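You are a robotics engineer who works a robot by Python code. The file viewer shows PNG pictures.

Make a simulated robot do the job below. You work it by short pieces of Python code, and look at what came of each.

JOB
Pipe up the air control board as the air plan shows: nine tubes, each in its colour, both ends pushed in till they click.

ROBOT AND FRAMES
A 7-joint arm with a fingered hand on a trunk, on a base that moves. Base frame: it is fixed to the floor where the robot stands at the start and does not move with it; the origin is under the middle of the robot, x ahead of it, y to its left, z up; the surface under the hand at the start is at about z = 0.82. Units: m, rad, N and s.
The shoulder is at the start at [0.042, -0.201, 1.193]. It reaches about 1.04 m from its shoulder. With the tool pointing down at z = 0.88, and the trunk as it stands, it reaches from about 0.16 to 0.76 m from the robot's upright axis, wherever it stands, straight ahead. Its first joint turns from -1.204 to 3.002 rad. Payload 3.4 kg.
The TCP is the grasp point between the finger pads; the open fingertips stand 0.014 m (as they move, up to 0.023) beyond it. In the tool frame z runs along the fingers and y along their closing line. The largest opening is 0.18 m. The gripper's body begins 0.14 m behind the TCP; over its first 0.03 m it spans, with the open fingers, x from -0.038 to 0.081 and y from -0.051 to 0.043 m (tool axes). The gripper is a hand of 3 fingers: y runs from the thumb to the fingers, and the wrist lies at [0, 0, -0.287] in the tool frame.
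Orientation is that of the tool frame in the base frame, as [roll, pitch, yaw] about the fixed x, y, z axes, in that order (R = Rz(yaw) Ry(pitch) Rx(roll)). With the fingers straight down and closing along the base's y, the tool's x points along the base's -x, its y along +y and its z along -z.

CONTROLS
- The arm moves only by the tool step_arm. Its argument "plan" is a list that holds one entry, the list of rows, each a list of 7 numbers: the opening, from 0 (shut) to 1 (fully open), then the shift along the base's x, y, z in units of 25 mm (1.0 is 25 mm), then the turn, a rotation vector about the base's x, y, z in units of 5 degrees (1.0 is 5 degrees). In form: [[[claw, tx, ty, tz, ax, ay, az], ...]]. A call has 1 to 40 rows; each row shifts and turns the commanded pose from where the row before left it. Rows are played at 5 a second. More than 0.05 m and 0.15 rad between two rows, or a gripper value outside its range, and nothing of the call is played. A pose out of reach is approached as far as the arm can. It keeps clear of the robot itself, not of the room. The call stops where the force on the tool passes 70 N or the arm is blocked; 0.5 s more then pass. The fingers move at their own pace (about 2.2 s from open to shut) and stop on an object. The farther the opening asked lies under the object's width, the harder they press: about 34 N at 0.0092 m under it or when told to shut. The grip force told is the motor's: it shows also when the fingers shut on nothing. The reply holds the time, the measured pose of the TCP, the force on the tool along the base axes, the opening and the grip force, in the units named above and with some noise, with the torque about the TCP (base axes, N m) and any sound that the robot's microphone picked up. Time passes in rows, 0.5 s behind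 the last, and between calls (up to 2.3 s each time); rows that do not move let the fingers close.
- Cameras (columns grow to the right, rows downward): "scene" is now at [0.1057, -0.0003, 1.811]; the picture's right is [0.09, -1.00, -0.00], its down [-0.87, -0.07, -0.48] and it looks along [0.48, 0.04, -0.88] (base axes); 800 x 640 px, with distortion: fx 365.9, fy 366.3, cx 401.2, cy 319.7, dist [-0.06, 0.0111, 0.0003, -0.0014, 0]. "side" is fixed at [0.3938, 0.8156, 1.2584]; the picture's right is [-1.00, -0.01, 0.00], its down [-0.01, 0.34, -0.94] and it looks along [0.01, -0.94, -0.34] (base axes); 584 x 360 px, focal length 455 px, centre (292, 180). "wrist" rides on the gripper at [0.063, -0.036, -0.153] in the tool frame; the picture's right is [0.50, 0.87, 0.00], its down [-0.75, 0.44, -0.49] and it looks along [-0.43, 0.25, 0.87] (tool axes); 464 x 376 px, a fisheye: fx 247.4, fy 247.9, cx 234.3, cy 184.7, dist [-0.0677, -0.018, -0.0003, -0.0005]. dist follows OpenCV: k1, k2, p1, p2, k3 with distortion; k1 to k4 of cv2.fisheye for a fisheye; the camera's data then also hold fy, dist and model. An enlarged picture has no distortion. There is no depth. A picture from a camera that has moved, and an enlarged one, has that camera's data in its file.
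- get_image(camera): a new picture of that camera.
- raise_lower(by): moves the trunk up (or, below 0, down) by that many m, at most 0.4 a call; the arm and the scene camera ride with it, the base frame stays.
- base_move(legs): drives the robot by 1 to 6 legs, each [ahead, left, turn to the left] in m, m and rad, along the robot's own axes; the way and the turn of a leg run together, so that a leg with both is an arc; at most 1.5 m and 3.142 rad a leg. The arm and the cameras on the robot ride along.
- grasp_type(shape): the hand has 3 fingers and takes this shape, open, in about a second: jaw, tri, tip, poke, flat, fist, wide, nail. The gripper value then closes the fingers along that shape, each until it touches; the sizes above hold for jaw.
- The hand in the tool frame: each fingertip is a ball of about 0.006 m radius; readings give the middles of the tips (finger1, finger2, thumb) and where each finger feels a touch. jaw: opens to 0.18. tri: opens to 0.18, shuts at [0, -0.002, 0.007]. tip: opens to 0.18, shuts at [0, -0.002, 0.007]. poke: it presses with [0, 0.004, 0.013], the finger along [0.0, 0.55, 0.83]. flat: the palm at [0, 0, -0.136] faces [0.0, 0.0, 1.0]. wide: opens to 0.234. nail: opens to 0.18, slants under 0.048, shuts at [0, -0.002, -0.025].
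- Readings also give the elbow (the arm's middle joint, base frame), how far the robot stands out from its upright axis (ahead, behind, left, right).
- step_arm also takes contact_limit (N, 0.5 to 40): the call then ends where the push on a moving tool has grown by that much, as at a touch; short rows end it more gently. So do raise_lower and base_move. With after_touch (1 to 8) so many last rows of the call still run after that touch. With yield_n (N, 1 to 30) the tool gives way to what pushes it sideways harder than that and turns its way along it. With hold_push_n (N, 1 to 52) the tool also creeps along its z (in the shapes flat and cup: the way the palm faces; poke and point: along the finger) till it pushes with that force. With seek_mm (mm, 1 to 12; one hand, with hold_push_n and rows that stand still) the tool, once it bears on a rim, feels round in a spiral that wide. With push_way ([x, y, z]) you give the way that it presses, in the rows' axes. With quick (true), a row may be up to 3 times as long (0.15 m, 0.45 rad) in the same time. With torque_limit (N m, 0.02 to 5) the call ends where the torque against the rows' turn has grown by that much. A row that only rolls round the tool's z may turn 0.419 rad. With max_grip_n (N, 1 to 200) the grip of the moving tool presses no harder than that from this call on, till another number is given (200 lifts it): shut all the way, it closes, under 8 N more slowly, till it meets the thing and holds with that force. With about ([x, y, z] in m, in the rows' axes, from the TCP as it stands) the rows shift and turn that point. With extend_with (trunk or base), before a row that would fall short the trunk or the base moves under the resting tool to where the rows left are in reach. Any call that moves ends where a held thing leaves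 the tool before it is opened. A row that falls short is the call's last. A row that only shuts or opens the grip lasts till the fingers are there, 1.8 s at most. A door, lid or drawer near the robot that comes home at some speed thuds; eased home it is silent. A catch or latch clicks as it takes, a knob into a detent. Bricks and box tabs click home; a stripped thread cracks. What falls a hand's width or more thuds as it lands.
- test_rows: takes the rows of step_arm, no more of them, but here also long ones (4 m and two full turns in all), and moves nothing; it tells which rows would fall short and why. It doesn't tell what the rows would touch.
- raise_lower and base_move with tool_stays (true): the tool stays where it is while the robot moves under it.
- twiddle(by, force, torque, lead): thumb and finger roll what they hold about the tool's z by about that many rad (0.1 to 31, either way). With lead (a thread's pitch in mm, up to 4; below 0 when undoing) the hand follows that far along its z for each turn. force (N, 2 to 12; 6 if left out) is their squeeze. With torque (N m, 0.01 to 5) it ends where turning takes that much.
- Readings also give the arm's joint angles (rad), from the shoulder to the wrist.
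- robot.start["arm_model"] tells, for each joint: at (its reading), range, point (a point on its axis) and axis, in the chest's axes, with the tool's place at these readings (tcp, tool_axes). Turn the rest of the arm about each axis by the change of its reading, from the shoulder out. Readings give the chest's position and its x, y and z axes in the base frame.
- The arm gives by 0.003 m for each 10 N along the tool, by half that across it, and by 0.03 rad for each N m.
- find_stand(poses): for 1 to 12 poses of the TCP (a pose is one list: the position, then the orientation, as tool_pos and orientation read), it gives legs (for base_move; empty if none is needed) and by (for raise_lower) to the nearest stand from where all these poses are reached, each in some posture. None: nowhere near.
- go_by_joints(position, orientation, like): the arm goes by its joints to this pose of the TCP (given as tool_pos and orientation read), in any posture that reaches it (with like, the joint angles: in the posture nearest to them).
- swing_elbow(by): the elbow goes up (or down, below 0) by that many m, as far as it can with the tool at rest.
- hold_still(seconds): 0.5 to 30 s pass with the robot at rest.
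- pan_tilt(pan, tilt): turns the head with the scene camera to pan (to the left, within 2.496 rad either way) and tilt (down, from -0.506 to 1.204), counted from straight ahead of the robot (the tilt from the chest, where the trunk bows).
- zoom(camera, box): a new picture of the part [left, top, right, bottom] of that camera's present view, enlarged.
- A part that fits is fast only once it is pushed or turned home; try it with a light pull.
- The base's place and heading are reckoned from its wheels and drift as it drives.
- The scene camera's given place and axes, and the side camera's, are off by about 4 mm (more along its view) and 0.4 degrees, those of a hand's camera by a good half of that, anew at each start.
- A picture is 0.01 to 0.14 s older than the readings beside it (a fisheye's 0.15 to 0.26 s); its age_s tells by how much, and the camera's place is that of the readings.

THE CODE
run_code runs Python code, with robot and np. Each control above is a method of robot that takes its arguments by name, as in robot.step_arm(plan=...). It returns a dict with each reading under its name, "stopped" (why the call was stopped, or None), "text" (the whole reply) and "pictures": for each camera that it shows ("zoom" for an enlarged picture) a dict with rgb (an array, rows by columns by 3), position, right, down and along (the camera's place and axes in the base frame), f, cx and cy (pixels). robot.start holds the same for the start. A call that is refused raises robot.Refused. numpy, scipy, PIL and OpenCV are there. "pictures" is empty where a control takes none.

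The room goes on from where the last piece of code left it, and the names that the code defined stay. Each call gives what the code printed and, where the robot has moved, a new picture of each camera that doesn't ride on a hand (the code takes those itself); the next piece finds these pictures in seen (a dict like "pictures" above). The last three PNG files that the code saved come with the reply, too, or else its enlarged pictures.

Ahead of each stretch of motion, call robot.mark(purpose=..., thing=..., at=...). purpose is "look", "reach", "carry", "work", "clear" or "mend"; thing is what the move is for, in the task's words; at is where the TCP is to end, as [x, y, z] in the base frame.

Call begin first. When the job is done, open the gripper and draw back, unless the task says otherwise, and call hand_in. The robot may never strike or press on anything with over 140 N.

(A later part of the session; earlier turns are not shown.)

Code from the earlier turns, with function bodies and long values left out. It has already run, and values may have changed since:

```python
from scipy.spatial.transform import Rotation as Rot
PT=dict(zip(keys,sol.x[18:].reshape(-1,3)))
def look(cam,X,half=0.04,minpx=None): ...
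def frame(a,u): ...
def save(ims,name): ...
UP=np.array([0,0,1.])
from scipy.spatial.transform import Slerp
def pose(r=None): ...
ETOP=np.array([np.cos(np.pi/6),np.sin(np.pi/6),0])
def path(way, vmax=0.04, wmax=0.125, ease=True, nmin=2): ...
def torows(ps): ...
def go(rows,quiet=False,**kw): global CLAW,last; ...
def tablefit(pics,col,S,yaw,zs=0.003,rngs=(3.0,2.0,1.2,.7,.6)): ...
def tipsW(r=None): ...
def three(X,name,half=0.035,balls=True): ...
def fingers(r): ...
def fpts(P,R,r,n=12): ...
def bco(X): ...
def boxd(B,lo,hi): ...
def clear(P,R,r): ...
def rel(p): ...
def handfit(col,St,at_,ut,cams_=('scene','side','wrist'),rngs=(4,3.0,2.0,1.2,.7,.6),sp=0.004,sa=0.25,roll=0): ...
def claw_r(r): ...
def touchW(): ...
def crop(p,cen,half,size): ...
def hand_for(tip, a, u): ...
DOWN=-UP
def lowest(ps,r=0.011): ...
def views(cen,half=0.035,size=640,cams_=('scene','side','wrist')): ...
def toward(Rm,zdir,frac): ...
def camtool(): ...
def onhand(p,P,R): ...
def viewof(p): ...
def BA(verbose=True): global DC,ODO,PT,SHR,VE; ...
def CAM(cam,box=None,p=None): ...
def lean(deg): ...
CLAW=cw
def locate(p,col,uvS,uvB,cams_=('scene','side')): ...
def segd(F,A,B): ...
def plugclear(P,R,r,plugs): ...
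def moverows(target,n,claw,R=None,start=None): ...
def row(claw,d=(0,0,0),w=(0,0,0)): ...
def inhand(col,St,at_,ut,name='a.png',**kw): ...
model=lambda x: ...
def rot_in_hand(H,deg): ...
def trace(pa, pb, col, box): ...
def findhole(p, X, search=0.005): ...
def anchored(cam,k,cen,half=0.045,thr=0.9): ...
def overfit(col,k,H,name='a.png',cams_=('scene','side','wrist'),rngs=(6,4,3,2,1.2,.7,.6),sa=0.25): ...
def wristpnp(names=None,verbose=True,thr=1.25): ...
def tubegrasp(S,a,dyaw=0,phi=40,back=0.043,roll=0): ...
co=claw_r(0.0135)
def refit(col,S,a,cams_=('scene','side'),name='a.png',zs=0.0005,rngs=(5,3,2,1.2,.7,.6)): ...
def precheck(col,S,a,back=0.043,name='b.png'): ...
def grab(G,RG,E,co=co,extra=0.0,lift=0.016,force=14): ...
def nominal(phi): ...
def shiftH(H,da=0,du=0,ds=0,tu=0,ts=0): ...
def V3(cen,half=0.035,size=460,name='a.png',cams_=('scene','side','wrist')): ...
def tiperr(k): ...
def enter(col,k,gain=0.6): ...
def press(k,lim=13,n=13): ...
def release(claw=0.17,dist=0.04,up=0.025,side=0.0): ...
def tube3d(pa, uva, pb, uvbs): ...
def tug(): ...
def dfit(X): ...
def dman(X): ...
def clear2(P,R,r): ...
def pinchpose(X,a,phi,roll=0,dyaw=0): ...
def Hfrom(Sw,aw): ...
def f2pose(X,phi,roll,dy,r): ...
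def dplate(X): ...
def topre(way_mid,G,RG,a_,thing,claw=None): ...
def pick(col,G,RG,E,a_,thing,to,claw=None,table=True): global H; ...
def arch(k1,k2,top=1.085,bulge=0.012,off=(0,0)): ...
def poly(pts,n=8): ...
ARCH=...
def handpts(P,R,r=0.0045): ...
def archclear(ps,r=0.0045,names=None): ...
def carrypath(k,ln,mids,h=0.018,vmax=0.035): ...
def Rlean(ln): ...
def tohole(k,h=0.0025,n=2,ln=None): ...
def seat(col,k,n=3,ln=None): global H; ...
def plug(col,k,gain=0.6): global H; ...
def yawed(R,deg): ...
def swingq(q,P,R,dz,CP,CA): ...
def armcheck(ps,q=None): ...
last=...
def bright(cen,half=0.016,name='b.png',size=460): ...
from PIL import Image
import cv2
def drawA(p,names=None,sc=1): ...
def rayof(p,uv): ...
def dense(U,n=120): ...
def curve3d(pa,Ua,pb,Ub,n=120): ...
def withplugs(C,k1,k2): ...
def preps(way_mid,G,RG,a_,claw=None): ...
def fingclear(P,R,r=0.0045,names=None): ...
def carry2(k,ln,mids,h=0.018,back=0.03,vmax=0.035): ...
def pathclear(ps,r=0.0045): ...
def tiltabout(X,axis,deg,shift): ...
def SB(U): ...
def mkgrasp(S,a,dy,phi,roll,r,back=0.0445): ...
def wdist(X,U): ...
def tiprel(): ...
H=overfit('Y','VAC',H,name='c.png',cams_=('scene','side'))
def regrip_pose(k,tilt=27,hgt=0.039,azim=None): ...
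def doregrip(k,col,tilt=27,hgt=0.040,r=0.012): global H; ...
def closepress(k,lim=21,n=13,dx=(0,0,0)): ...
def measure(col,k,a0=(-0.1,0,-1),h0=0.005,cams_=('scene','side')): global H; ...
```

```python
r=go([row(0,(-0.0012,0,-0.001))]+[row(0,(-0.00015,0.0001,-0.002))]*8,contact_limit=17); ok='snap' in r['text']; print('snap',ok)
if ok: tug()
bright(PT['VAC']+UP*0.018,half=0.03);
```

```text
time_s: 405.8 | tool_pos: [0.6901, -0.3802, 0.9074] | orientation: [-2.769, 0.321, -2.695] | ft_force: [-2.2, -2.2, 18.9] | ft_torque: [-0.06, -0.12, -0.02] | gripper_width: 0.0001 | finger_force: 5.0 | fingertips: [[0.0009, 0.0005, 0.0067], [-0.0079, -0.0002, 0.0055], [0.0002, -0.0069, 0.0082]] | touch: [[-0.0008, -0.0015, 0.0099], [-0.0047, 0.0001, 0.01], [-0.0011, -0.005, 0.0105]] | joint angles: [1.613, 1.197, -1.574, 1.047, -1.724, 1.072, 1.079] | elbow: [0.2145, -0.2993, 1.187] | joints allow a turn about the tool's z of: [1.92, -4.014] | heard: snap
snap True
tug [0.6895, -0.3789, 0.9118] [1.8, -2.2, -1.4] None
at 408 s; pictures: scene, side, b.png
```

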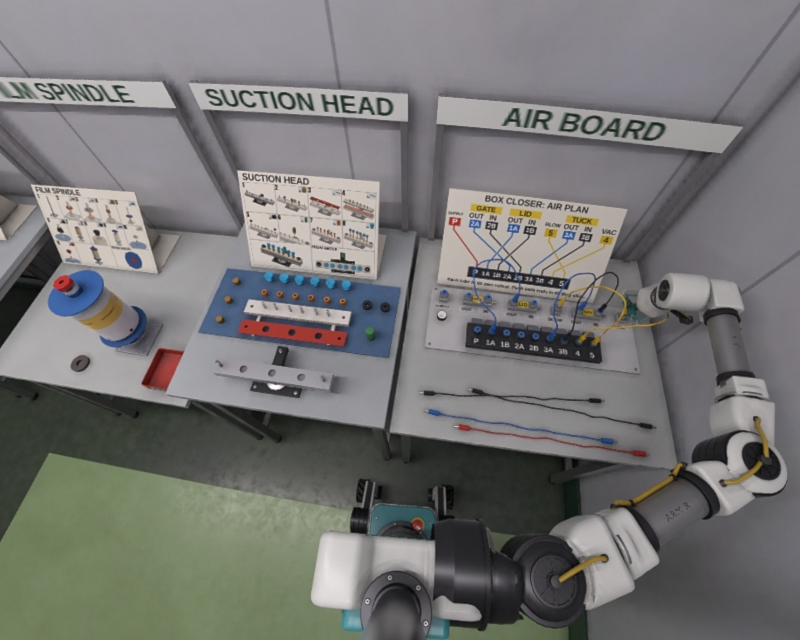

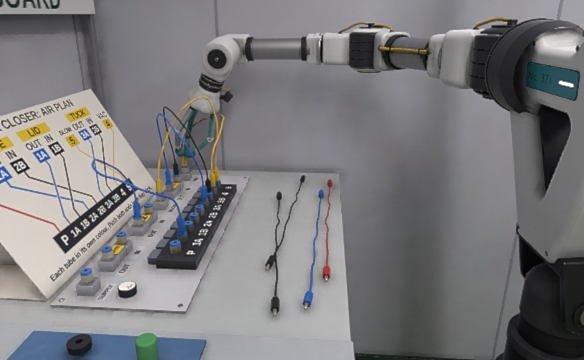

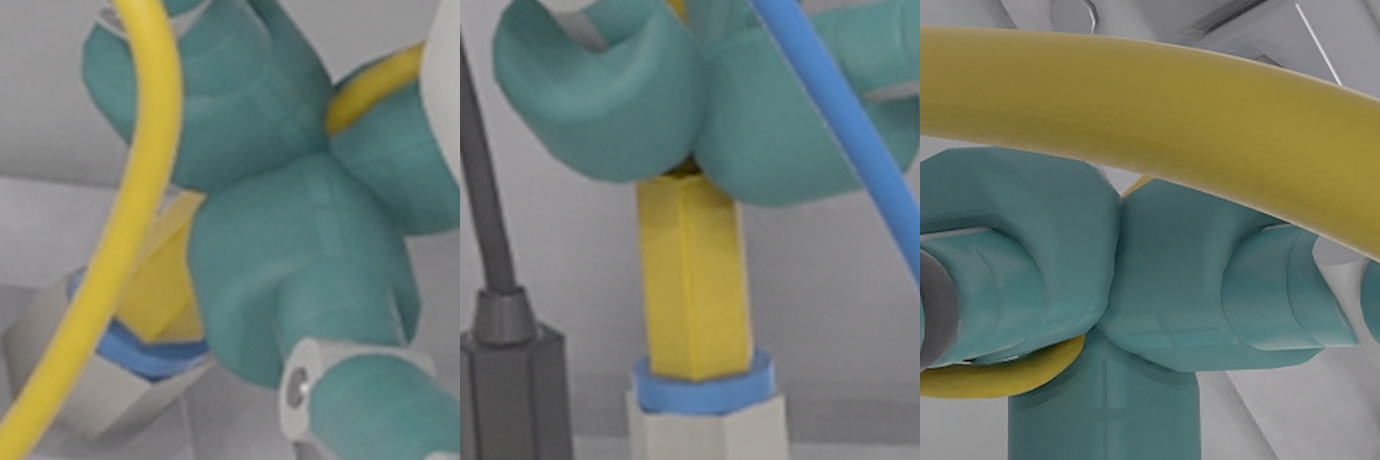

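```python
P,R=pose()
robot.mark(purpose='clear',thing='yellow tube at VAC',at=list(map(float,P+np.array([-0.03,0.005,0.12]))))
r=go([row(0.12,(0.001,0,0)),row(0.12,(-0.003,0,0.004))]+[row(0.12,(-0.005,0.001,0.012))]*4,contact_limit=4)
pa=look('scene',(0.66,-0.35,0.98),0.2); pb=look('side',(0.66,-0.35,0.98),0.2); save([pa['rgb'],cv2.resize(pb['rgb'],None,fx=1.3,fy=1.3)],'b.png')
w=robot.get_image(camera='wrist')['pictures']['wrist']; Image.fromarray(w['rgb']).resize((696,564),Image.LANCZOS).save('a.png')
```

```text
time_s: 408.7 | tool_pos: [0.6907, -0.38, 0.9128] | orientation: [-2.776, 0.308, -2.697] | ft_force: [0.0, 0.4, -0.5] | ft_torque: [0.01, -0.02, 0.02] | gripper_width: 0.0247 | finger_force: 0.1 | fingertips: [[0.0144, 0.0089, 0.0069], [-0.0152, 0.0087, 0.0077], [0.0001, -0.0204, 0.007]] | joint angles: [1.63, 1.199, -1.567, 1.054, -1.731, 1.107, 1.075] | elbow: [0.214, -0.2969, 1.1889] | joints allow a turn about the tool's z of: [1.92, -4.014] | stopped in row 3: the force on the tool changed by as much as was asked; the commanded pose now lies on the row's line, as far along as the tool got
at 409 s; pictures: scene, side, b.png, a.png
```

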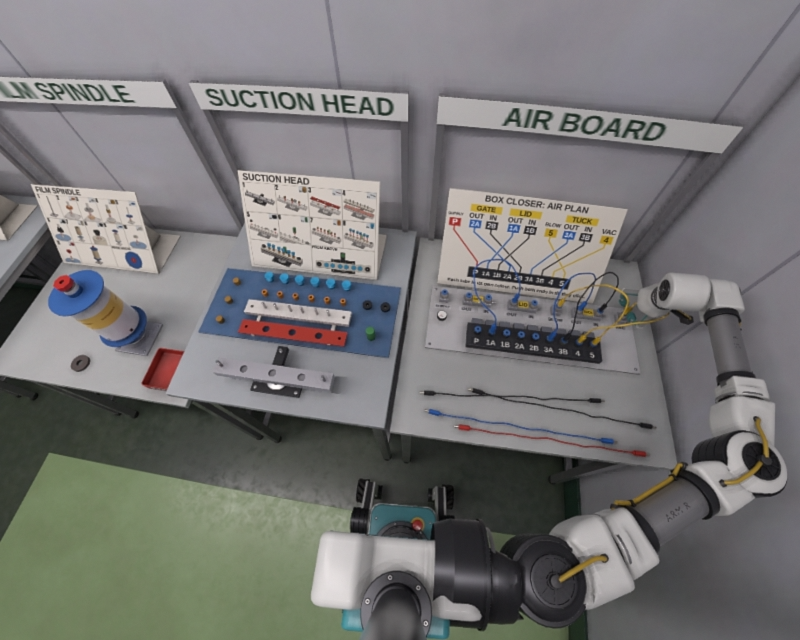

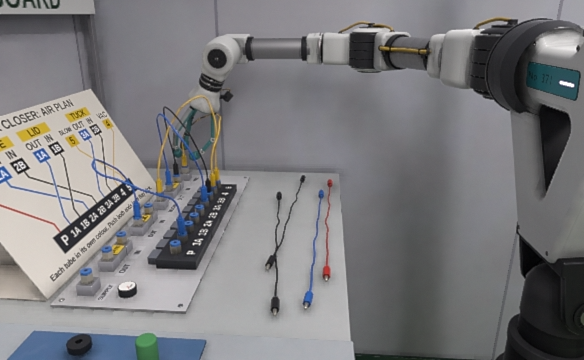

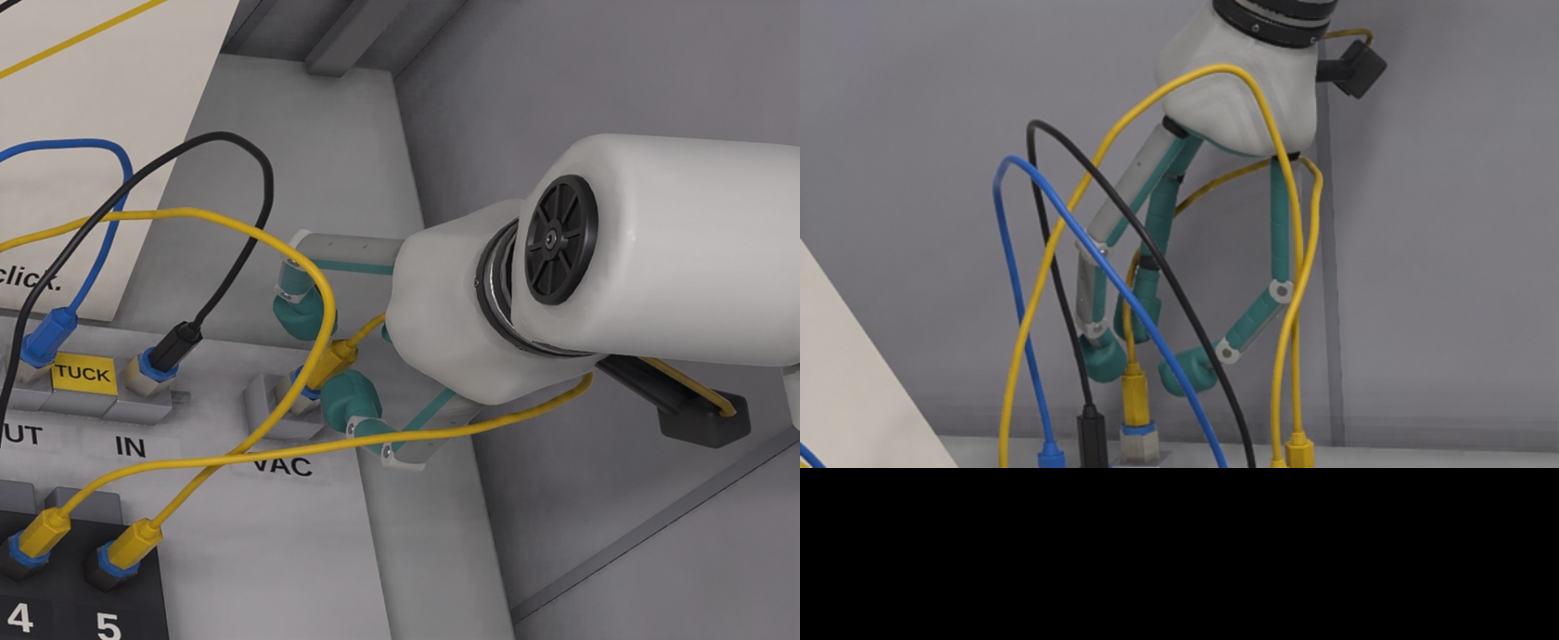

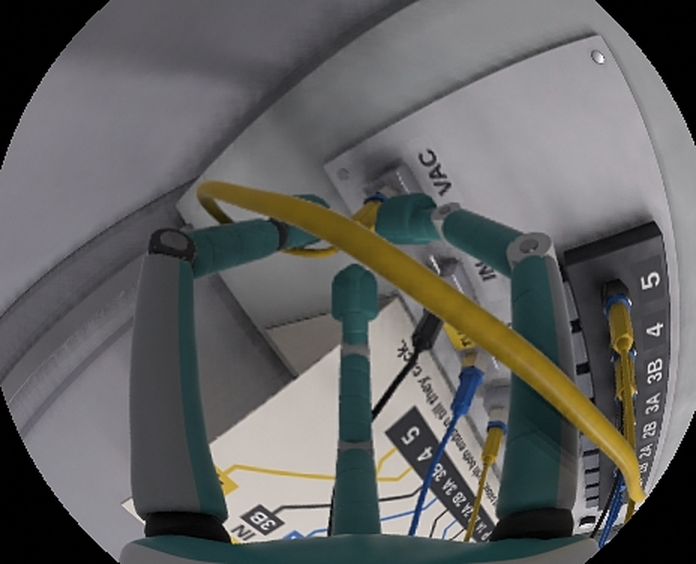

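```python
r=go([row(0.1,(-0.003,0.001,0.015))]*6,contact_limit=5)
pa=look('scene',(0.66,-0.35,1.0),0.2); pb=look('side',(0.66,-0.35,1.0),0.2); save([pa['rgb'],cv2.resize(pb['rgb'],None,fx=1.3,fy=1.3)],'b.png')
w=robot.get_image(camera='wrist')['pictures']['wrist']; Image.fromarray(w['rgb']).resize((696,564),Image.LANCZOS).save('a.png')
```

```text
time_s: 412.8 | tool_pos: [0.6728, -0.3741, 1.0011] | orientation: [-2.776, 0.308, -2.697] | ft_force: [0.5, -0.5, 0.6] | ft_torque: [-0.02, 0.01, -0.01] | gripper_width: 0.0175 | finger_force: 0.0 | fingertips: [[0.0135, 0.0067, 0.0077], [-0.0133, 0.0084, 0.0069], [0.0, -0.0152, 0.0067]] | joint angles: [1.765, 1.236, -1.504, 1.129, -1.777, 1.3, 1.08] | elbow: [0.1978, -0.3038, 1.2132] | joints allow a turn about the tool's z of: [1.92, -4.014]
at 413 s; pictures: scene, side, b.png, a.png
```

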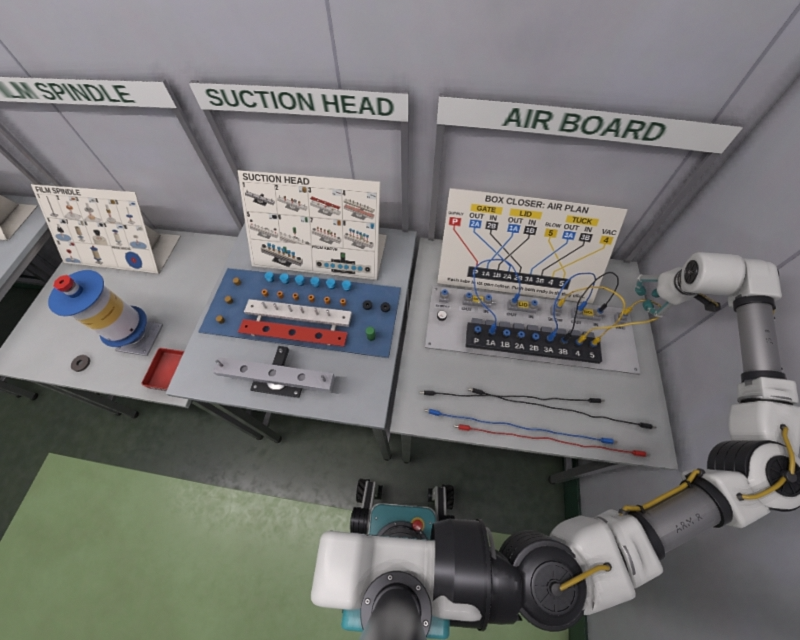

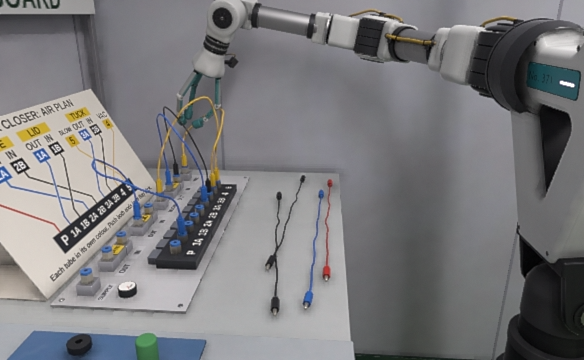

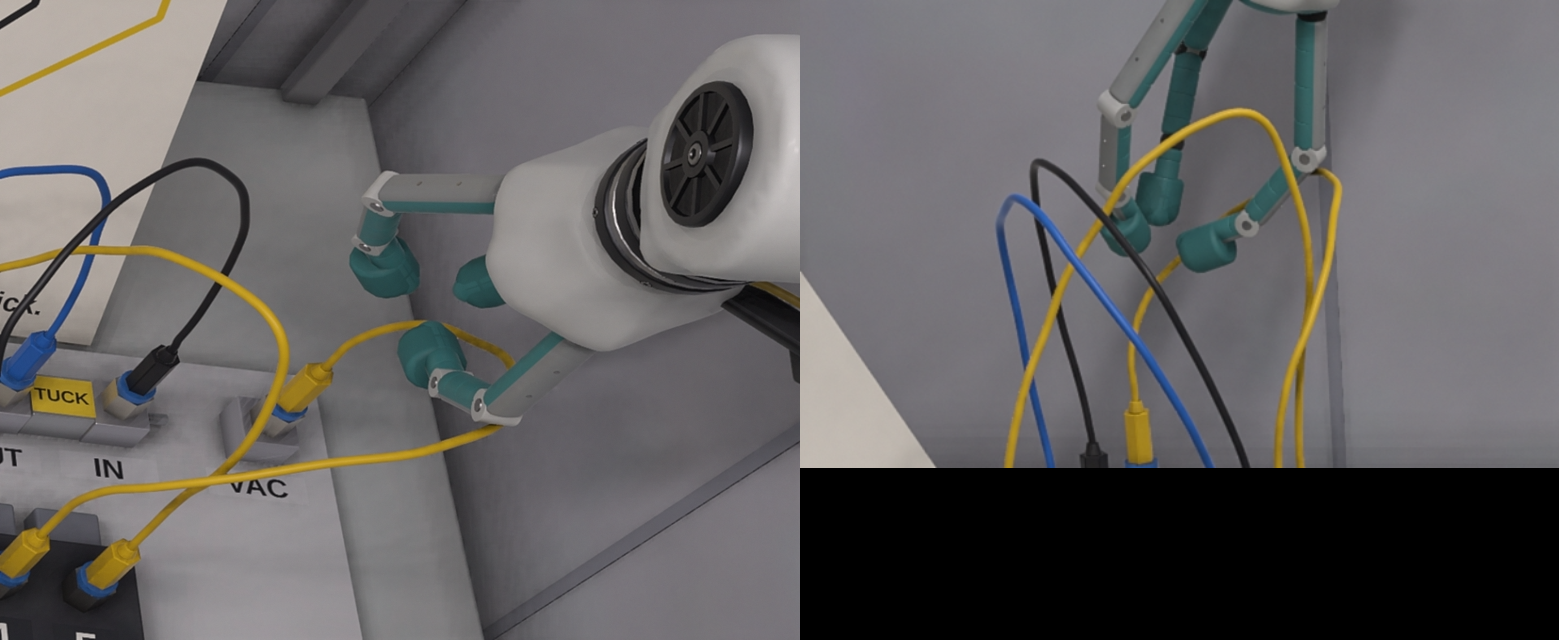

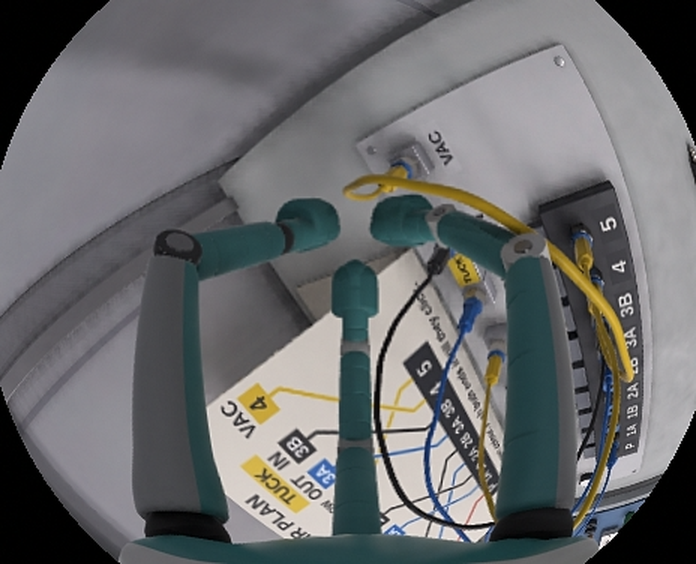

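```python
Ua=np.array([(32,535),(70,505),(110,491),(200,482),(300,466),(400,456),(470,437),(505,420),(518,385),(505,352),(460,331),(415,323),(370,333),(325,368)])
Ub=SB([(1280,500),(1280,430),(1292,370),(1318,300),(1332,240),(1338,185),(1322,171),(1280,190),(1220,222),(1175,262),(1143,305),(1132,350),(1136,402)])
Y2c=curve3d(pa,Ua,pb,Ub); ARCH['Y2']=withplugs(Y2c,'4','VAC'); print(Y2c[::5].round(3))
cen=(0.69,-0.02,0.94); pa=look('scene',cen,0.2); pb=look('side',cen,0.17); 
Image.fromarray(drawA(pa,sc=1.5)).save('a.png'); Image.fromarray(drawA(pb,sc=2)).save('b.png')
pl=look('scene',(0.37,-0.38,0.827),0.09); pls=look('side',(0.37,-0.38,0.827),0.09)
save([pl['rgb'],pls['rgb']],'c.png')
```

```text
res mm [0.3 0.8 1.7] len 0.427
[[ 0.592 -0.221  0.904]
 [ 0.589 -0.225  0.945]
 [ 0.577 -0.233  0.982]
 [ 0.569 -0.256  1.009]
 [ 0.57  -0.288  1.025]
 [ 0.574 -0.323  1.033]
 [ 0.599 -0.37   1.025]
 [ 0.646 -0.399  0.998]
 [ 0.682 -0.4    0.967]
 [ 0.698 -0.386  0.931]]
at 413 s; pictures: a.png, b.png, c.png
```

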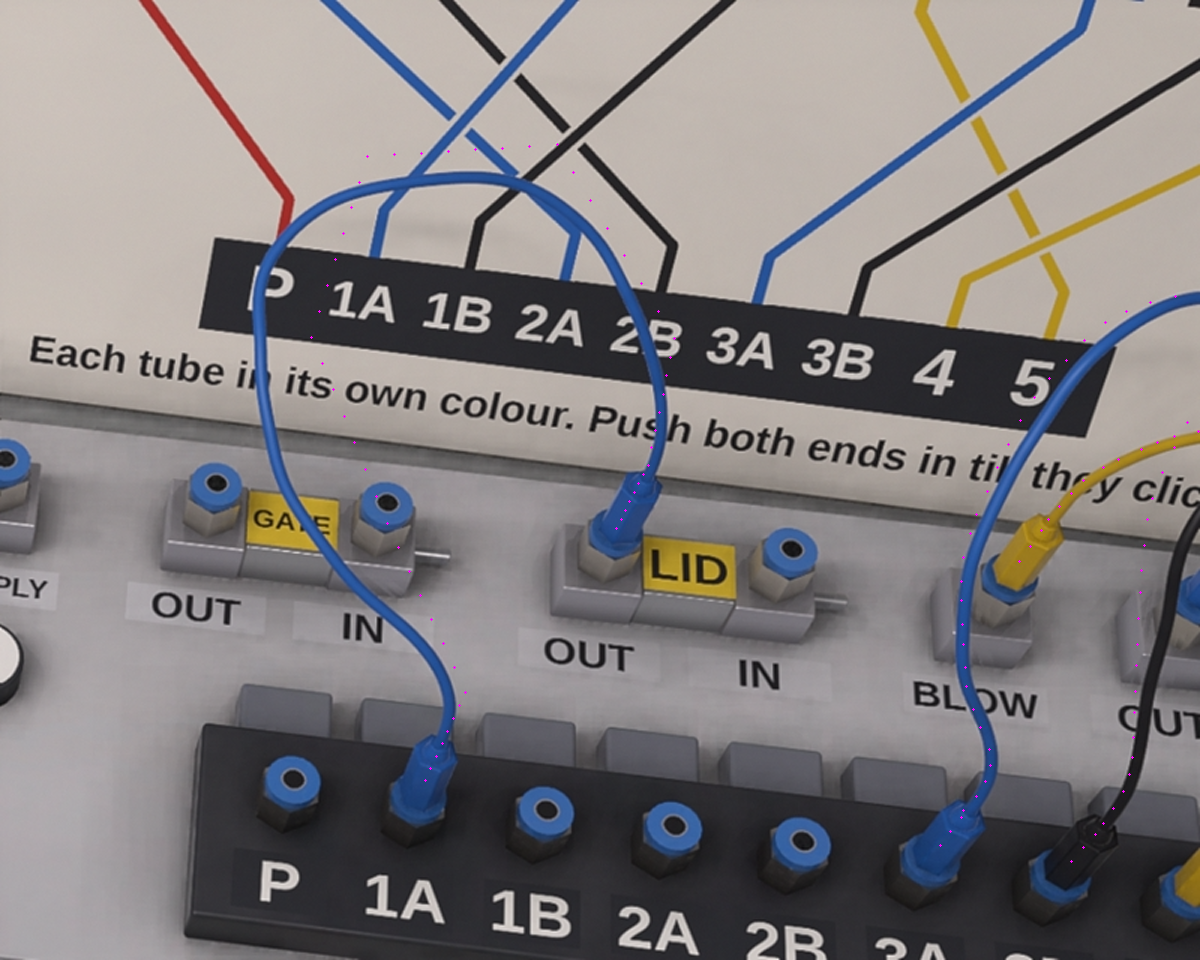

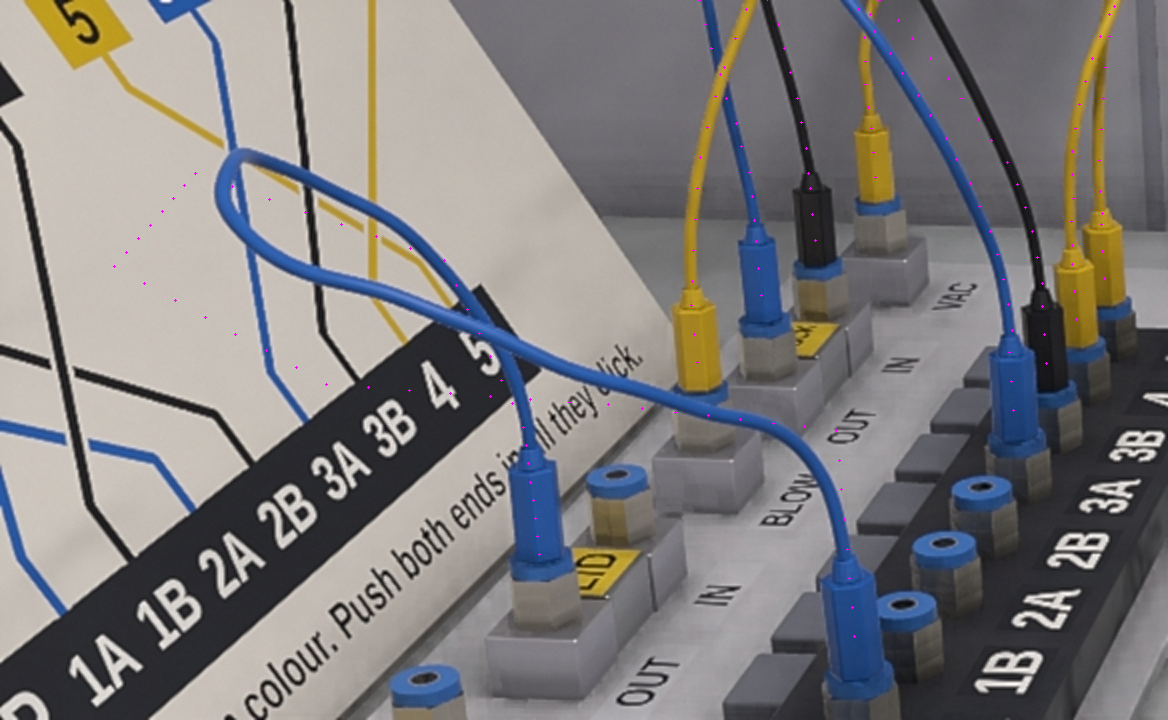

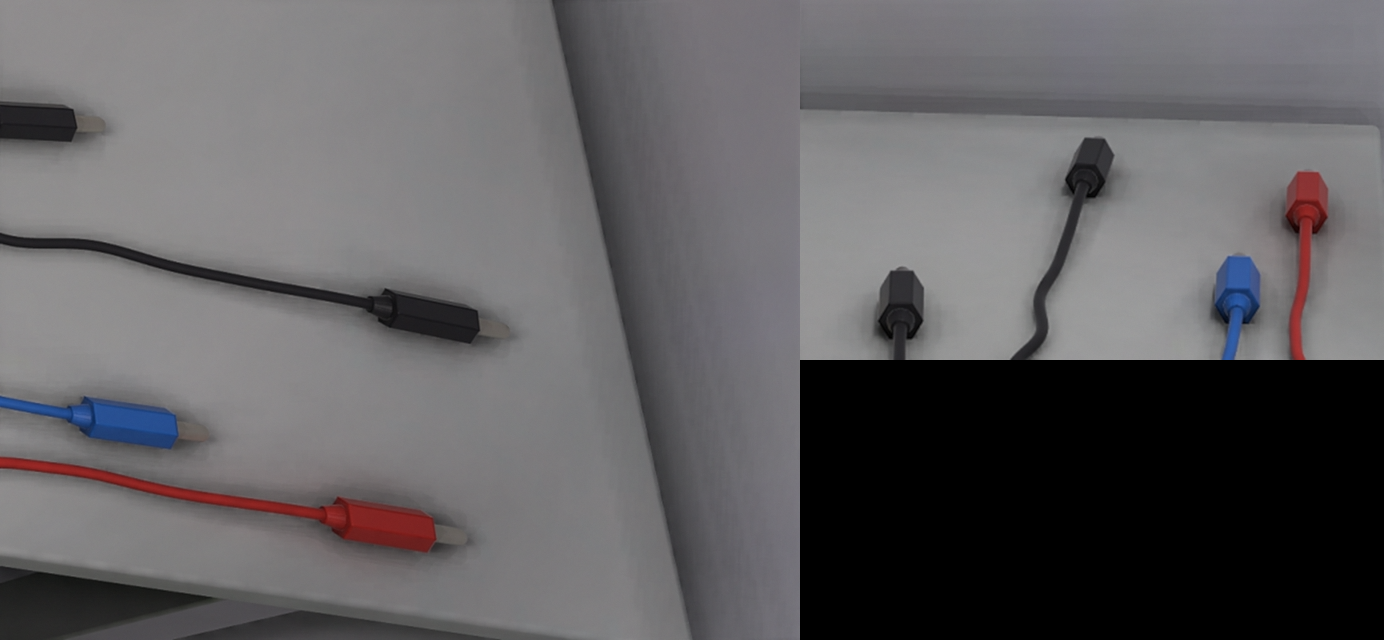

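```python
Ea=np.array([(440,738),(448,700),(425,645),(370,600),(310,530),(272,450),(260,340),(268,260),(320,208),(400,184),(480,178),(560,205),(615,270),(650,350),(661,420),(648,475)])/1.5
Eb=np.array([(845,560),(830,490),(790,435),(730,415),(620,385),(500,338),(400,297),(310,272),(245,235),(222,190),(240,155),(300,175),(390,220),(460,290),(510,365),(530,450)])/2
Ec=curve3d(pa,Ea,pb,Eb); ARCH['e']=withplugs(Ec,'1A','LO'); print(Ec[::5].round(3))
S_,a_,ims=locate(pl,'K',(510,332),(372,304))
S_,a_=refit('K',S_,a_,rngs=(3,2,1.2,.7,.6))
G,RG=mkgrasp(S_,a_,0,43,0,0.0135); print(G)
def topre2(mids,G,RG,a_,thing,claw=None,c0=None,check=True,run=False):
    claw=co if claw is None else claw
    P,R=pose(); PRE=G+UP*0.016-a_*0.002; c0=CLAW if c0 is None else c0
    Rm=Slerp([0,1],Rot.from_matrix([R,RG]))
    way=[(P,R,c0)]+[(np.array(X),(Rm(f).as_matrix() if np.isscalar(f) else f),max(claw,0.1)) for X,f in mids]+[(PRE+UP*0.035-a_*0.015,Rm(0.96).as_matrix(),claw),(PRE,RG,claw)]
    ps=path(way,vmax=0.04,wmax=0.14)
    if check: archclear(ps,r=0.016); armcheck(ps)
    if not run: return ps
    t=robot.test_rows(plan=[torows(ps)])['text']
    if 'every row' not in t: print(t); return None
    robot.mark(purpose='reach',thing=thing,at=list(map(float,G)))
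    r=go(torows(ps)+[row(claw)]*2); print('PRE',PRE); return r
mids=[((0.655,-0.368,1.07),0.0),((0.585,-0.36,1.095),0.08),((0.49,-0.35,1.06),0.3),((0.40,-0.345,0.96),0.72)]
ps=topre2(mids,G,RG,a_,'')
```

```text
res mm [0.7 1.3 1.7] len 0.406
[[ 0.611  0.025  0.904]
 [ 0.624  0.039  0.945]
 [ 0.644  0.076  0.97 ]
 [ 0.672  0.094  0.991]
 [ 0.704  0.097  1.005]
 [ 0.737  0.078  1.017]
 [ 0.753  0.031  1.015]
 [ 0.748 -0.013  0.991]
 [ 0.73  -0.039  0.954]
 [ 0.72  -0.051  0.907]]
[ 0.3685 -0.4071  0.8269 -1.7387  0.0937  0.0043] 0.16 [34, 36]
plug [ 0.3685 -0.4071  0.8269 -1.7365  0.0841  0.0006] 0.18 [34, 37]
[ 0.3762 -0.3609  0.8368]
20 {('Y2', 'fing'): (-0.002, 0)}
{} q [ 1.66  1.42 -1.86  1.91 -2.3   1.84  0.14] q6max 1.93 elbow [ 0.129 -0.329  1.18 ]
at 413 s; pictures: a.png
```

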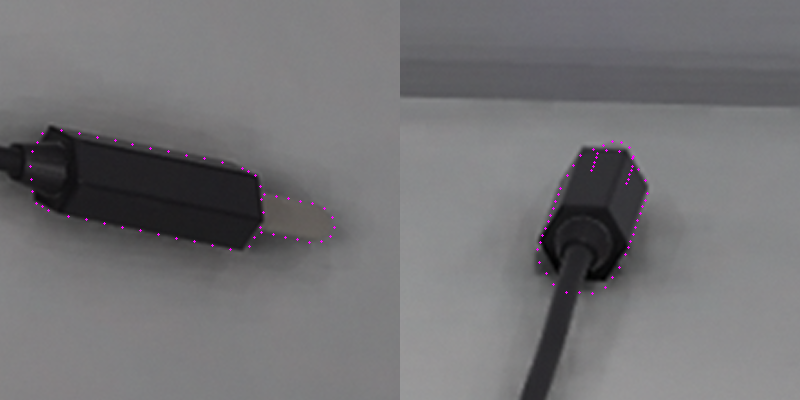

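```python
mids=[((0.662,-0.370,1.075),0.0),((0.59,-0.362,1.11),0.08),((0.49,-0.35,1.07),0.3),((0.40,-0.345,0.96),0.72)]
ps=topre2(mids,G,RG,a_,'')
for i,p in enumerate(ps[:12]): print(i,p[0].round(3),fingclear(p[0],p[1],0.016))
r=topre2(mids,G,RG,a_,'second black tube, right plug (for LID IN)',check=False,run=True)
if r: S2,a2=precheck('K',S_,a_); print(S2-S_, tipsW())
```

```text
20 {('Y2', 'fing'): (-0.002, 0)}
{} q [ 1.67  1.42 -1.87  1.91 -2.3   1.84  0.14] q6max 1.92 elbow [ 0.129 -0.329  1.181]
0 [ 0.673 -0.374  1.001] {'Y2': [-2, 37, 20, 62, 95]}
1 [ 0.672 -0.373  1.022] {'Y2': [9, 49, 34, 82, 113]}
2 [ 0.668 -0.372  1.056] {'Y2': [28, 67, 58, 115, 146]}
3 [ 0.656 -0.369  1.083] {}
4 [ 0.621 -0.365  1.103] {}
5 [ 0.583 -0.361  1.11 ] {}
6 [ 0.547 -0.357  1.101] {}
7 [ 0.513 -0.352  1.084] {}
8 [ 0.487 -0.35   1.068] {}
9 [ 0.467 -0.348  1.052] {}
10 [ 0.448 -0.347  1.034] {}
11 [ 0.432 -0.347  1.015] {}
time_s: 417.1 | tool_pos: [0.3755, -0.3594, 0.852] | orientation: [2.647, -0.685, -1.026] | ft_force: [0.5, -0.7, 0.3] | mean force: [0.24, -0.04, -0.68] | ft_torque: [0.02, -0.02, -0.03] | gripper_width: 0.0151 | finger_force: 0.0 | fingertips: [[0.0123, 0.0064, 0.0067], [-0.0121, 0.0068, 0.0069], [-0.0004, -0.0137, 0.0073]] | joint angles: [1.665, 1.426, -1.871, 1.923, -2.309, 1.84, 0.143] | elbow: [0.1298, -0.3246, 1.1879] | joints allow a turn about the tool's z of: [2.793, -3.142]
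PRE [ 0.3765 -0.3589  0.8528]
plug [ 0.3703 -0.4054  0.8272 -1.688   0.0016 -0.0559] 0.08 [9]
[0.0018 0.0018 0.0003] [[ 0.3738 -0.3737  0.8576]
 [ 0.3637 -0.3577  0.8421]
 [ 0.3869 -0.3617  0.8417]]
at 417 s; pictures: scene, side, c.png, b.png
```

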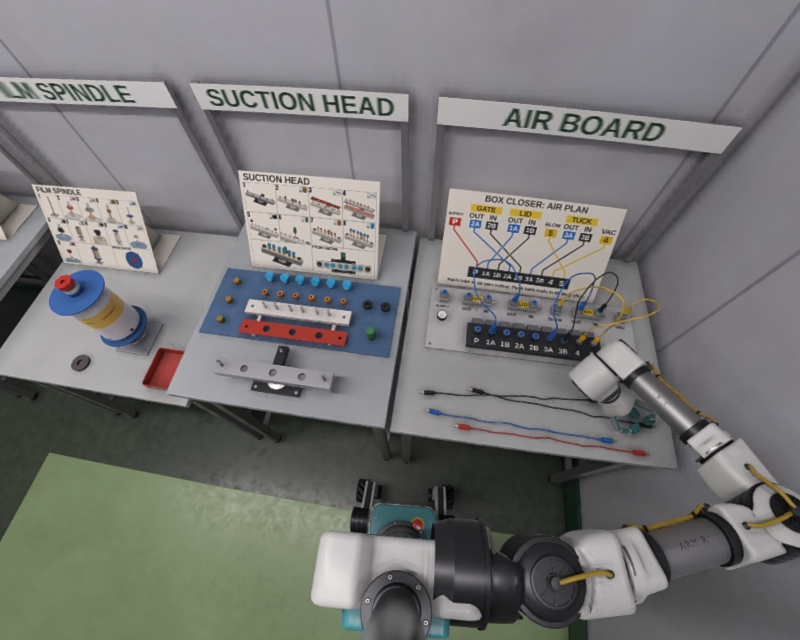

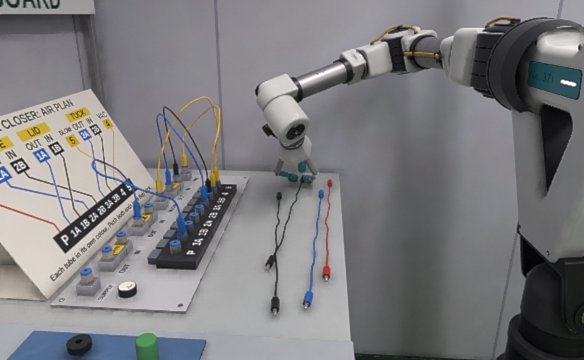

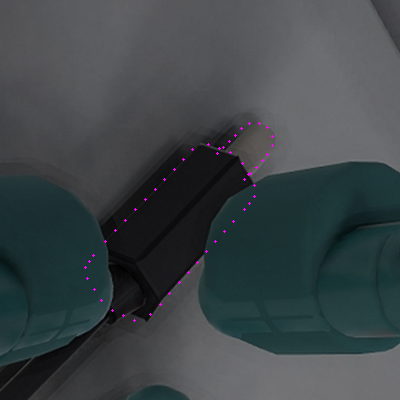

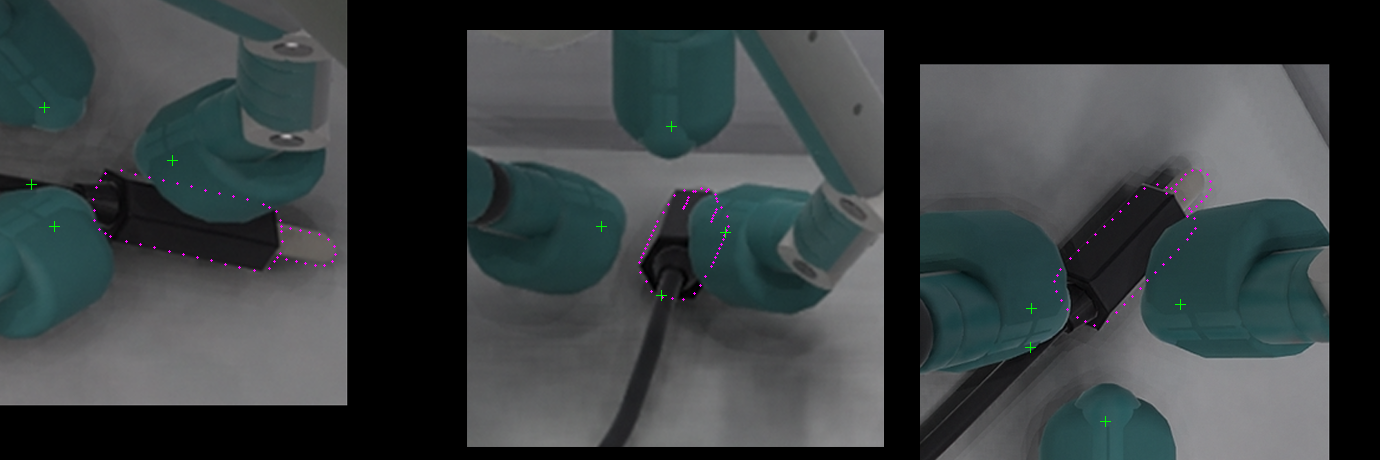

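```python
E=np.array([-0.001,-0.0007,0])
pick('K',G,RG,E,a_,'black tube to LID IN','LI')
print(H)
```

```text
down [0.3774, -0.3582, 0.8378] [0.3, 0.7, -0.3] [[0.3756, -0.3725, 0.8433], [0.3656, -0.3564, 0.828], [0.3888, -0.3606, 0.8275]] [None, None, [0.3874, -0.3626, 0.8208]]
shut [0.3797, -0.3585, 0.8347] [1.1, 0.7, 5.2] [[0.3764, -0.3679, 0.8321], [0.3717, -0.3622, 0.8284], [0.3825, -0.3625, 0.828]] []
up [0.3792, -0.3548, 0.8712] [[0.0023, 0.004, 0.0076], [-0.0047, 0.0057, 0.008], [-0.0005, -0.0042, 0.0071]]
plug [ 0.3678 -0.404   0.8544] [-0.2   -0.97  -0.142] roll -0.02 0.09 [21, 0, 17]
tips (along,up,side) [[-0.0437, 0.0085, 0.0009], [-0.0462, 0.0039, 0.0059], [-0.0481, 0.0034, -0.0047]] phi 34.8
{'S': array([0.0176, 0.0135, 0.0484]), 'a': array([0.4772, 0.3128, 0.8212]), 'u': array([ 0.7112,  0.4114, -0.57  ])}
at 422 s; pictures: scene, side, b.png, a.png
```

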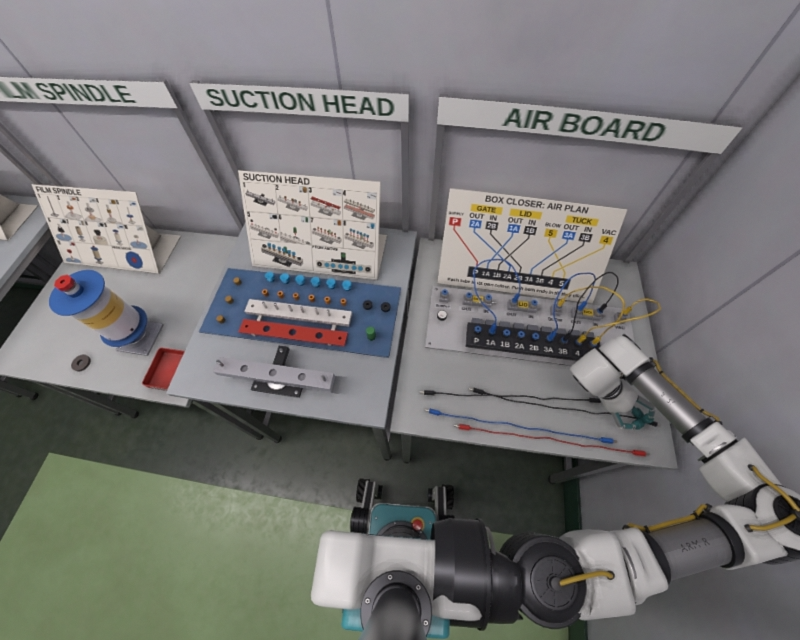

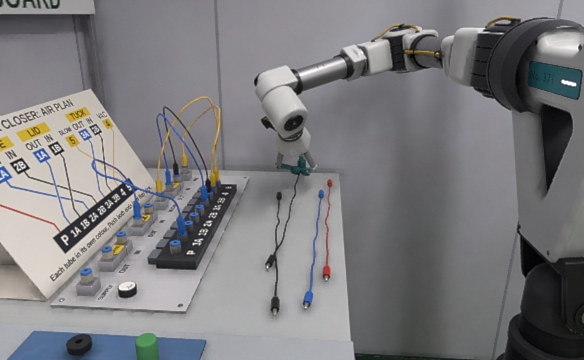

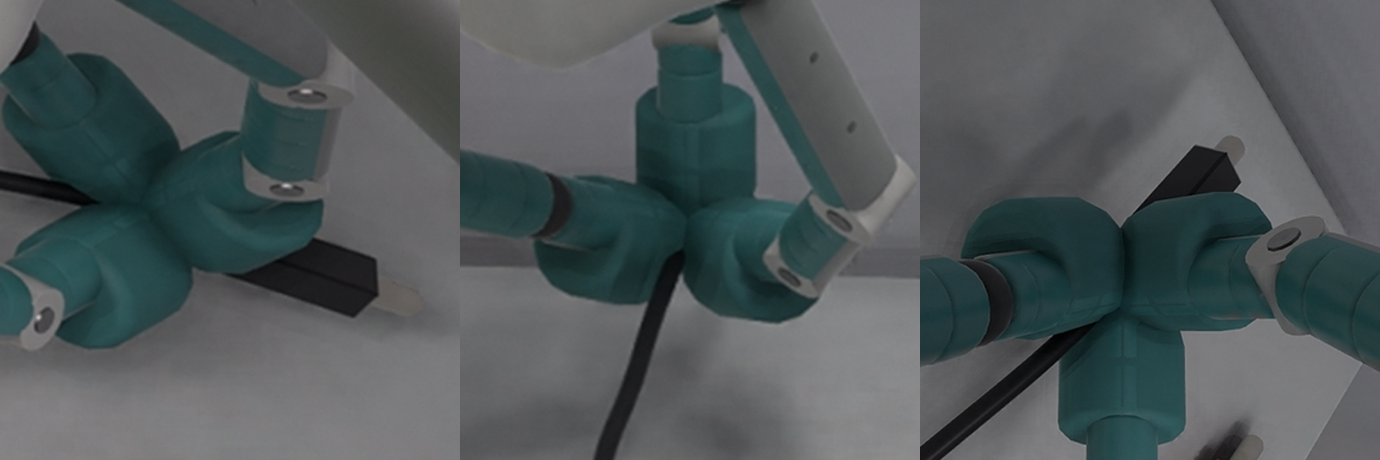

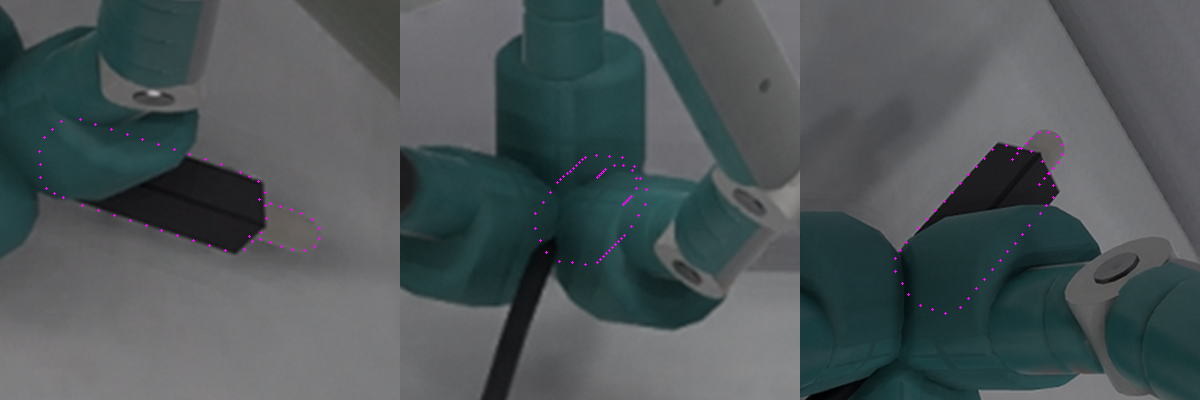

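```python
print(ARCH['a'][:24:3].round(3))
for ln in (0,15,30,45,60):
    for h in (0.018,-0.013):
        Ph,Rh=hand_for(PT['LI']+UP*h,DOWN,lean(ln))
        print(ln,h,fingclear(Ph,Rh))
```

```text
[[ 0.597 -0.141  0.904]
 [ 0.6   -0.14   0.929]
 [ 0.603 -0.125  0.957]
 [ 0.611 -0.114  0.982]
 [ 0.62  -0.107  1.004]
 [ 0.631 -0.107  1.023]
 [ 0.645 -0.111  1.04 ]
 [ 0.659 -0.12   1.053]]
0 0.018 {'Y1': [64, 69, 27, 63, 49], 'a': [2, 39, 9, -1, 63], 'K1': [57, 94, 16, 42, 56]}
0 -0.013 {'Y1': [65, 69, 25, 54, 56], 'e': [54, 25, 57, 108, 186], 'a': [6, 29, 11, -21, 51], 'K1': [60, 83, 17, 26, 38]}
15 0.018 {'a': [26, 55, 1, 9, 53], 'K1': [80, 106, 18, 59, 71]}
15 -0.013 {'e': [51, 23, 56, 95, 165], 'a': [30, 48, -2, -8, 38], 'K1': [86, 101, 25, 46, 55]}
30 0.018 {'a': [50, 71, -5, 23, 52], 'K1': [98, 107, 23, 77, 90]}
30 -0.013 {'e': [45, 23, 55, 79, 135], 'a': [54, 66, 5, 11, 37]}
45 0.018 {'a': [73, 84, 4, 39, 62]}
45 -0.013 {'e': [36, 26, 53, 63, 105], 'a': [77, 83, 17, 30, 49]}
60 0.018 {'a': [93, 96, 11, 54, 78]}
60 -0.013 {'e': [25, 33, 52, 45, 81], 'a': [100, 97, 27, 49, 69]}
at 422 s; pictures: none, as the robot has not moved
```

```python
ps=carry2('LI',36,[((0.40,-0.31,0.94),0.15),((0.455,-0.19,1.0),0.5),((0.535,-0.08,1.02),0.85),((0.63,-0.05,1.0),1.0)],back=0.03)
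pathclear(ps); archclear(ps); q=armcheck(ps)
print(np.array([np.r_[p[0]+p[1]@(H['S']+H['a']*0.013),p[1]@ETOP] for p in ps]).round(3)[::2])
print(robot.test_rows(plan=[torows(ps)])['text'])
```

```text
22 [ 0.682 -0.082  0.965] [ 0.69  -0.087  0.9  ] {'a': [66, 77, -4, 59, 91]}
23 [ 0.7   -0.096  0.955] [ 0.708 -0.102  0.89 ] {'a': [65, 81, -4, 38, 66]}
24 [ 0.708 -0.104  0.951] [ 0.716 -0.109  0.886] {'a': [59, 76, 0, 29, 55], 'K1': [102, 107, 28, 83, 98]}
25 {('e', 'fing'): (0.036, 23), ('a', 'fing'): (-0.004, 22), ('K1', 'fing'): (0.028, 24), ('a', 'body'): (0.029, 24)}
{} q [ 1.69  0.86 -1.56  1.51 -2.14  1.51  2.38] q6max 2.01 elbow [ 0.316 -0.226  1.205]
[[ 0.365 -0.417  0.853 -0.114 -0.671  0.732]
 [ 0.37  -0.394  0.885 -0.268 -0.676  0.686]
 [ 0.379 -0.356  0.917 -0.489 -0.647  0.585]
 [ 0.391 -0.314  0.933 -0.683 -0.574  0.452]
 [ 0.407 -0.27   0.943 -0.836 -0.463  0.295]
 [ 0.426 -0.226  0.948 -0.939 -0.32   0.125]
 [ 0.449 -0.183  0.951 -0.987 -0.153 -0.05 ]
 [ 0.476 -0.14   0.954 -0.976  0.026 -0.217]
 [ 0.511 -0.103  0.955 -0.907  0.208 -0.367]
 [ 0.566 -0.073  0.951 -0.789  0.374 -0.487]
 [ 0.641 -0.055  0.934 -0.643  0.512 -0.57 ]
 [ 0.69  -0.087  0.9   -0.643  0.512 -0.57 ]
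 [ 0.716 -0.109  0.886 -0.643  0.512 -0.57 ]]
every row is in reach
fingertips at the last pose, as now bent (base frame): [[0.709, -0.105, 0.942], [0.716, -0.104, 0.946], [0.709, -0.112, 0.947]]
at 422 s; pictures: scene, side
```

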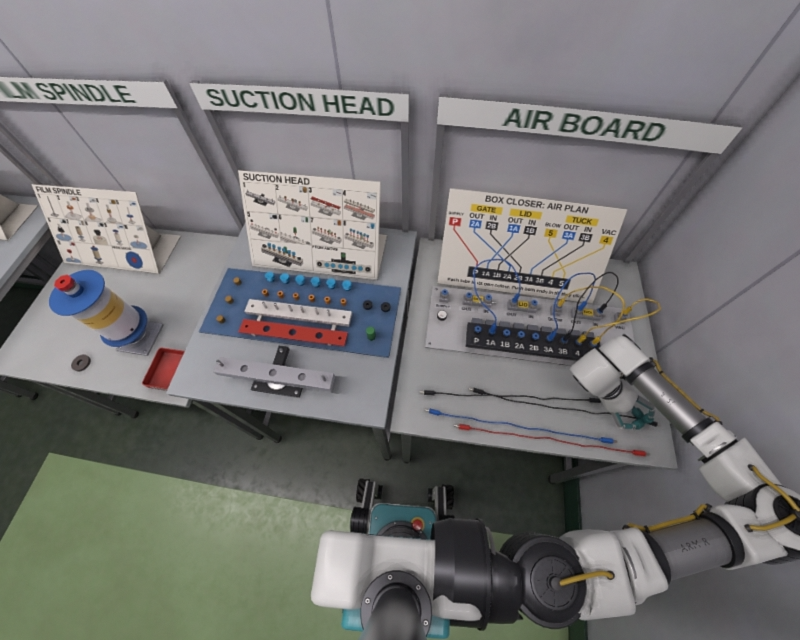

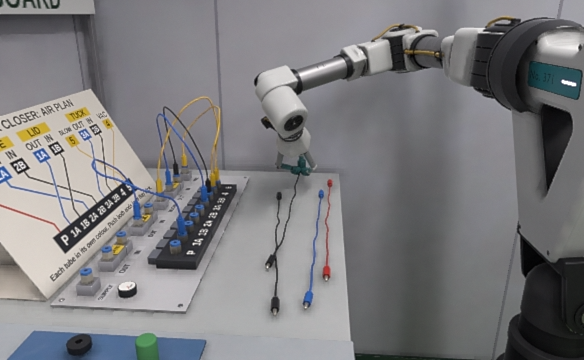

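```python
ps=carry2('LI',36,[((0.40,-0.31,0.95),0.15),((0.455,-0.19,1.04),0.5),((0.535,-0.075,1.08),0.85),((0.63,-0.04,1.04),1.0)],back=0.028)
pathclear(ps); archclear(ps); q=armcheck(ps)
r=go(torows(ps)+[row(0)]*2)
H=overfit('K','LI',H,rngs=(12,8,5,3,2,1.2,0.7,0.6)); print(tiprel())
pa=look('scene',(0.62,-0.03,0.93),0.26); pb=look('side',(0.62,-0.03,0.96),0.24); save([pa['rgb'],cv2.resize(pb['rgb'],None,fx=1.3,fy=1.3)],'b.png')
```

```text
23 [ 0.683 -0.082  0.966] [ 0.691 -0.088  0.901] {'a': [65, 77, -4, 59, 91]}
24 [ 0.699 -0.096  0.955] [ 0.707 -0.102  0.89 ] {'a': [64, 80, -4, 38, 67]}
25 [ 0.708 -0.104  0.951] [ 0.716 -0.109  0.886] {'a': [59, 76, 0, 29, 55], 'K1': [102, 107, 28, 83, 98]}
26 {('e', 'fing'): (0.036, 24), ('a', 'fing'): (-0.004, 23), ('K1', 'fing'): (0.028, 25), ('a', 'body'): (0.029, 25)}
{} q [ 1.83  0.85 -1.76  1.5  -2.05  1.43  2.43] q6max 2.01 elbow [ 0.316 -0.222  1.235]
time_s: 427.2 | tool_pos: [0.7084, -0.1043, 0.9519] | orientation: [-2.775, 0.499, 3.077] | ft_force: [0.2, -0.2, -0.1] | mean force: [0.39, -0.12, -0.06] | ft_torque: [-0.01, 0.02, -0.01] | gripper_width: 0.0 | finger_force: 6.5 | fingertips: [[0.0028, 0.0033, 0.0077], [-0.004, 0.005, 0.0072], [-0.0004, -0.0043, 0.0079]] | joint angles: [1.815, 0.86, -1.73, 1.522, -2.068, 1.449, 2.424] | elbow: [0.3134, -0.2229, 1.2342] | joints allow a turn about the tool's z of: [0.698, -5.411]
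scene hole shift mm [0.1 0.1] score 1.72
side hole shift mm [0.1 0. ] score 0.87
wrist hole shift mm [-0.5 -0.2] score 1.85
tip-hole mm [-9.1 -2.8 20.9] axis [-0.145 -0.043 -0.988] fit 0.07 [14, 26, 18] [-0.002  0.002 -0.002  0.088 -0.127  0.599]
[[-41.6   7.2   0.9]
 [-45.7   3.6   5.4]
 [-45.2   1.9  -4.4]]
at 427 s; pictures: scene, side, a.png, b.png
```

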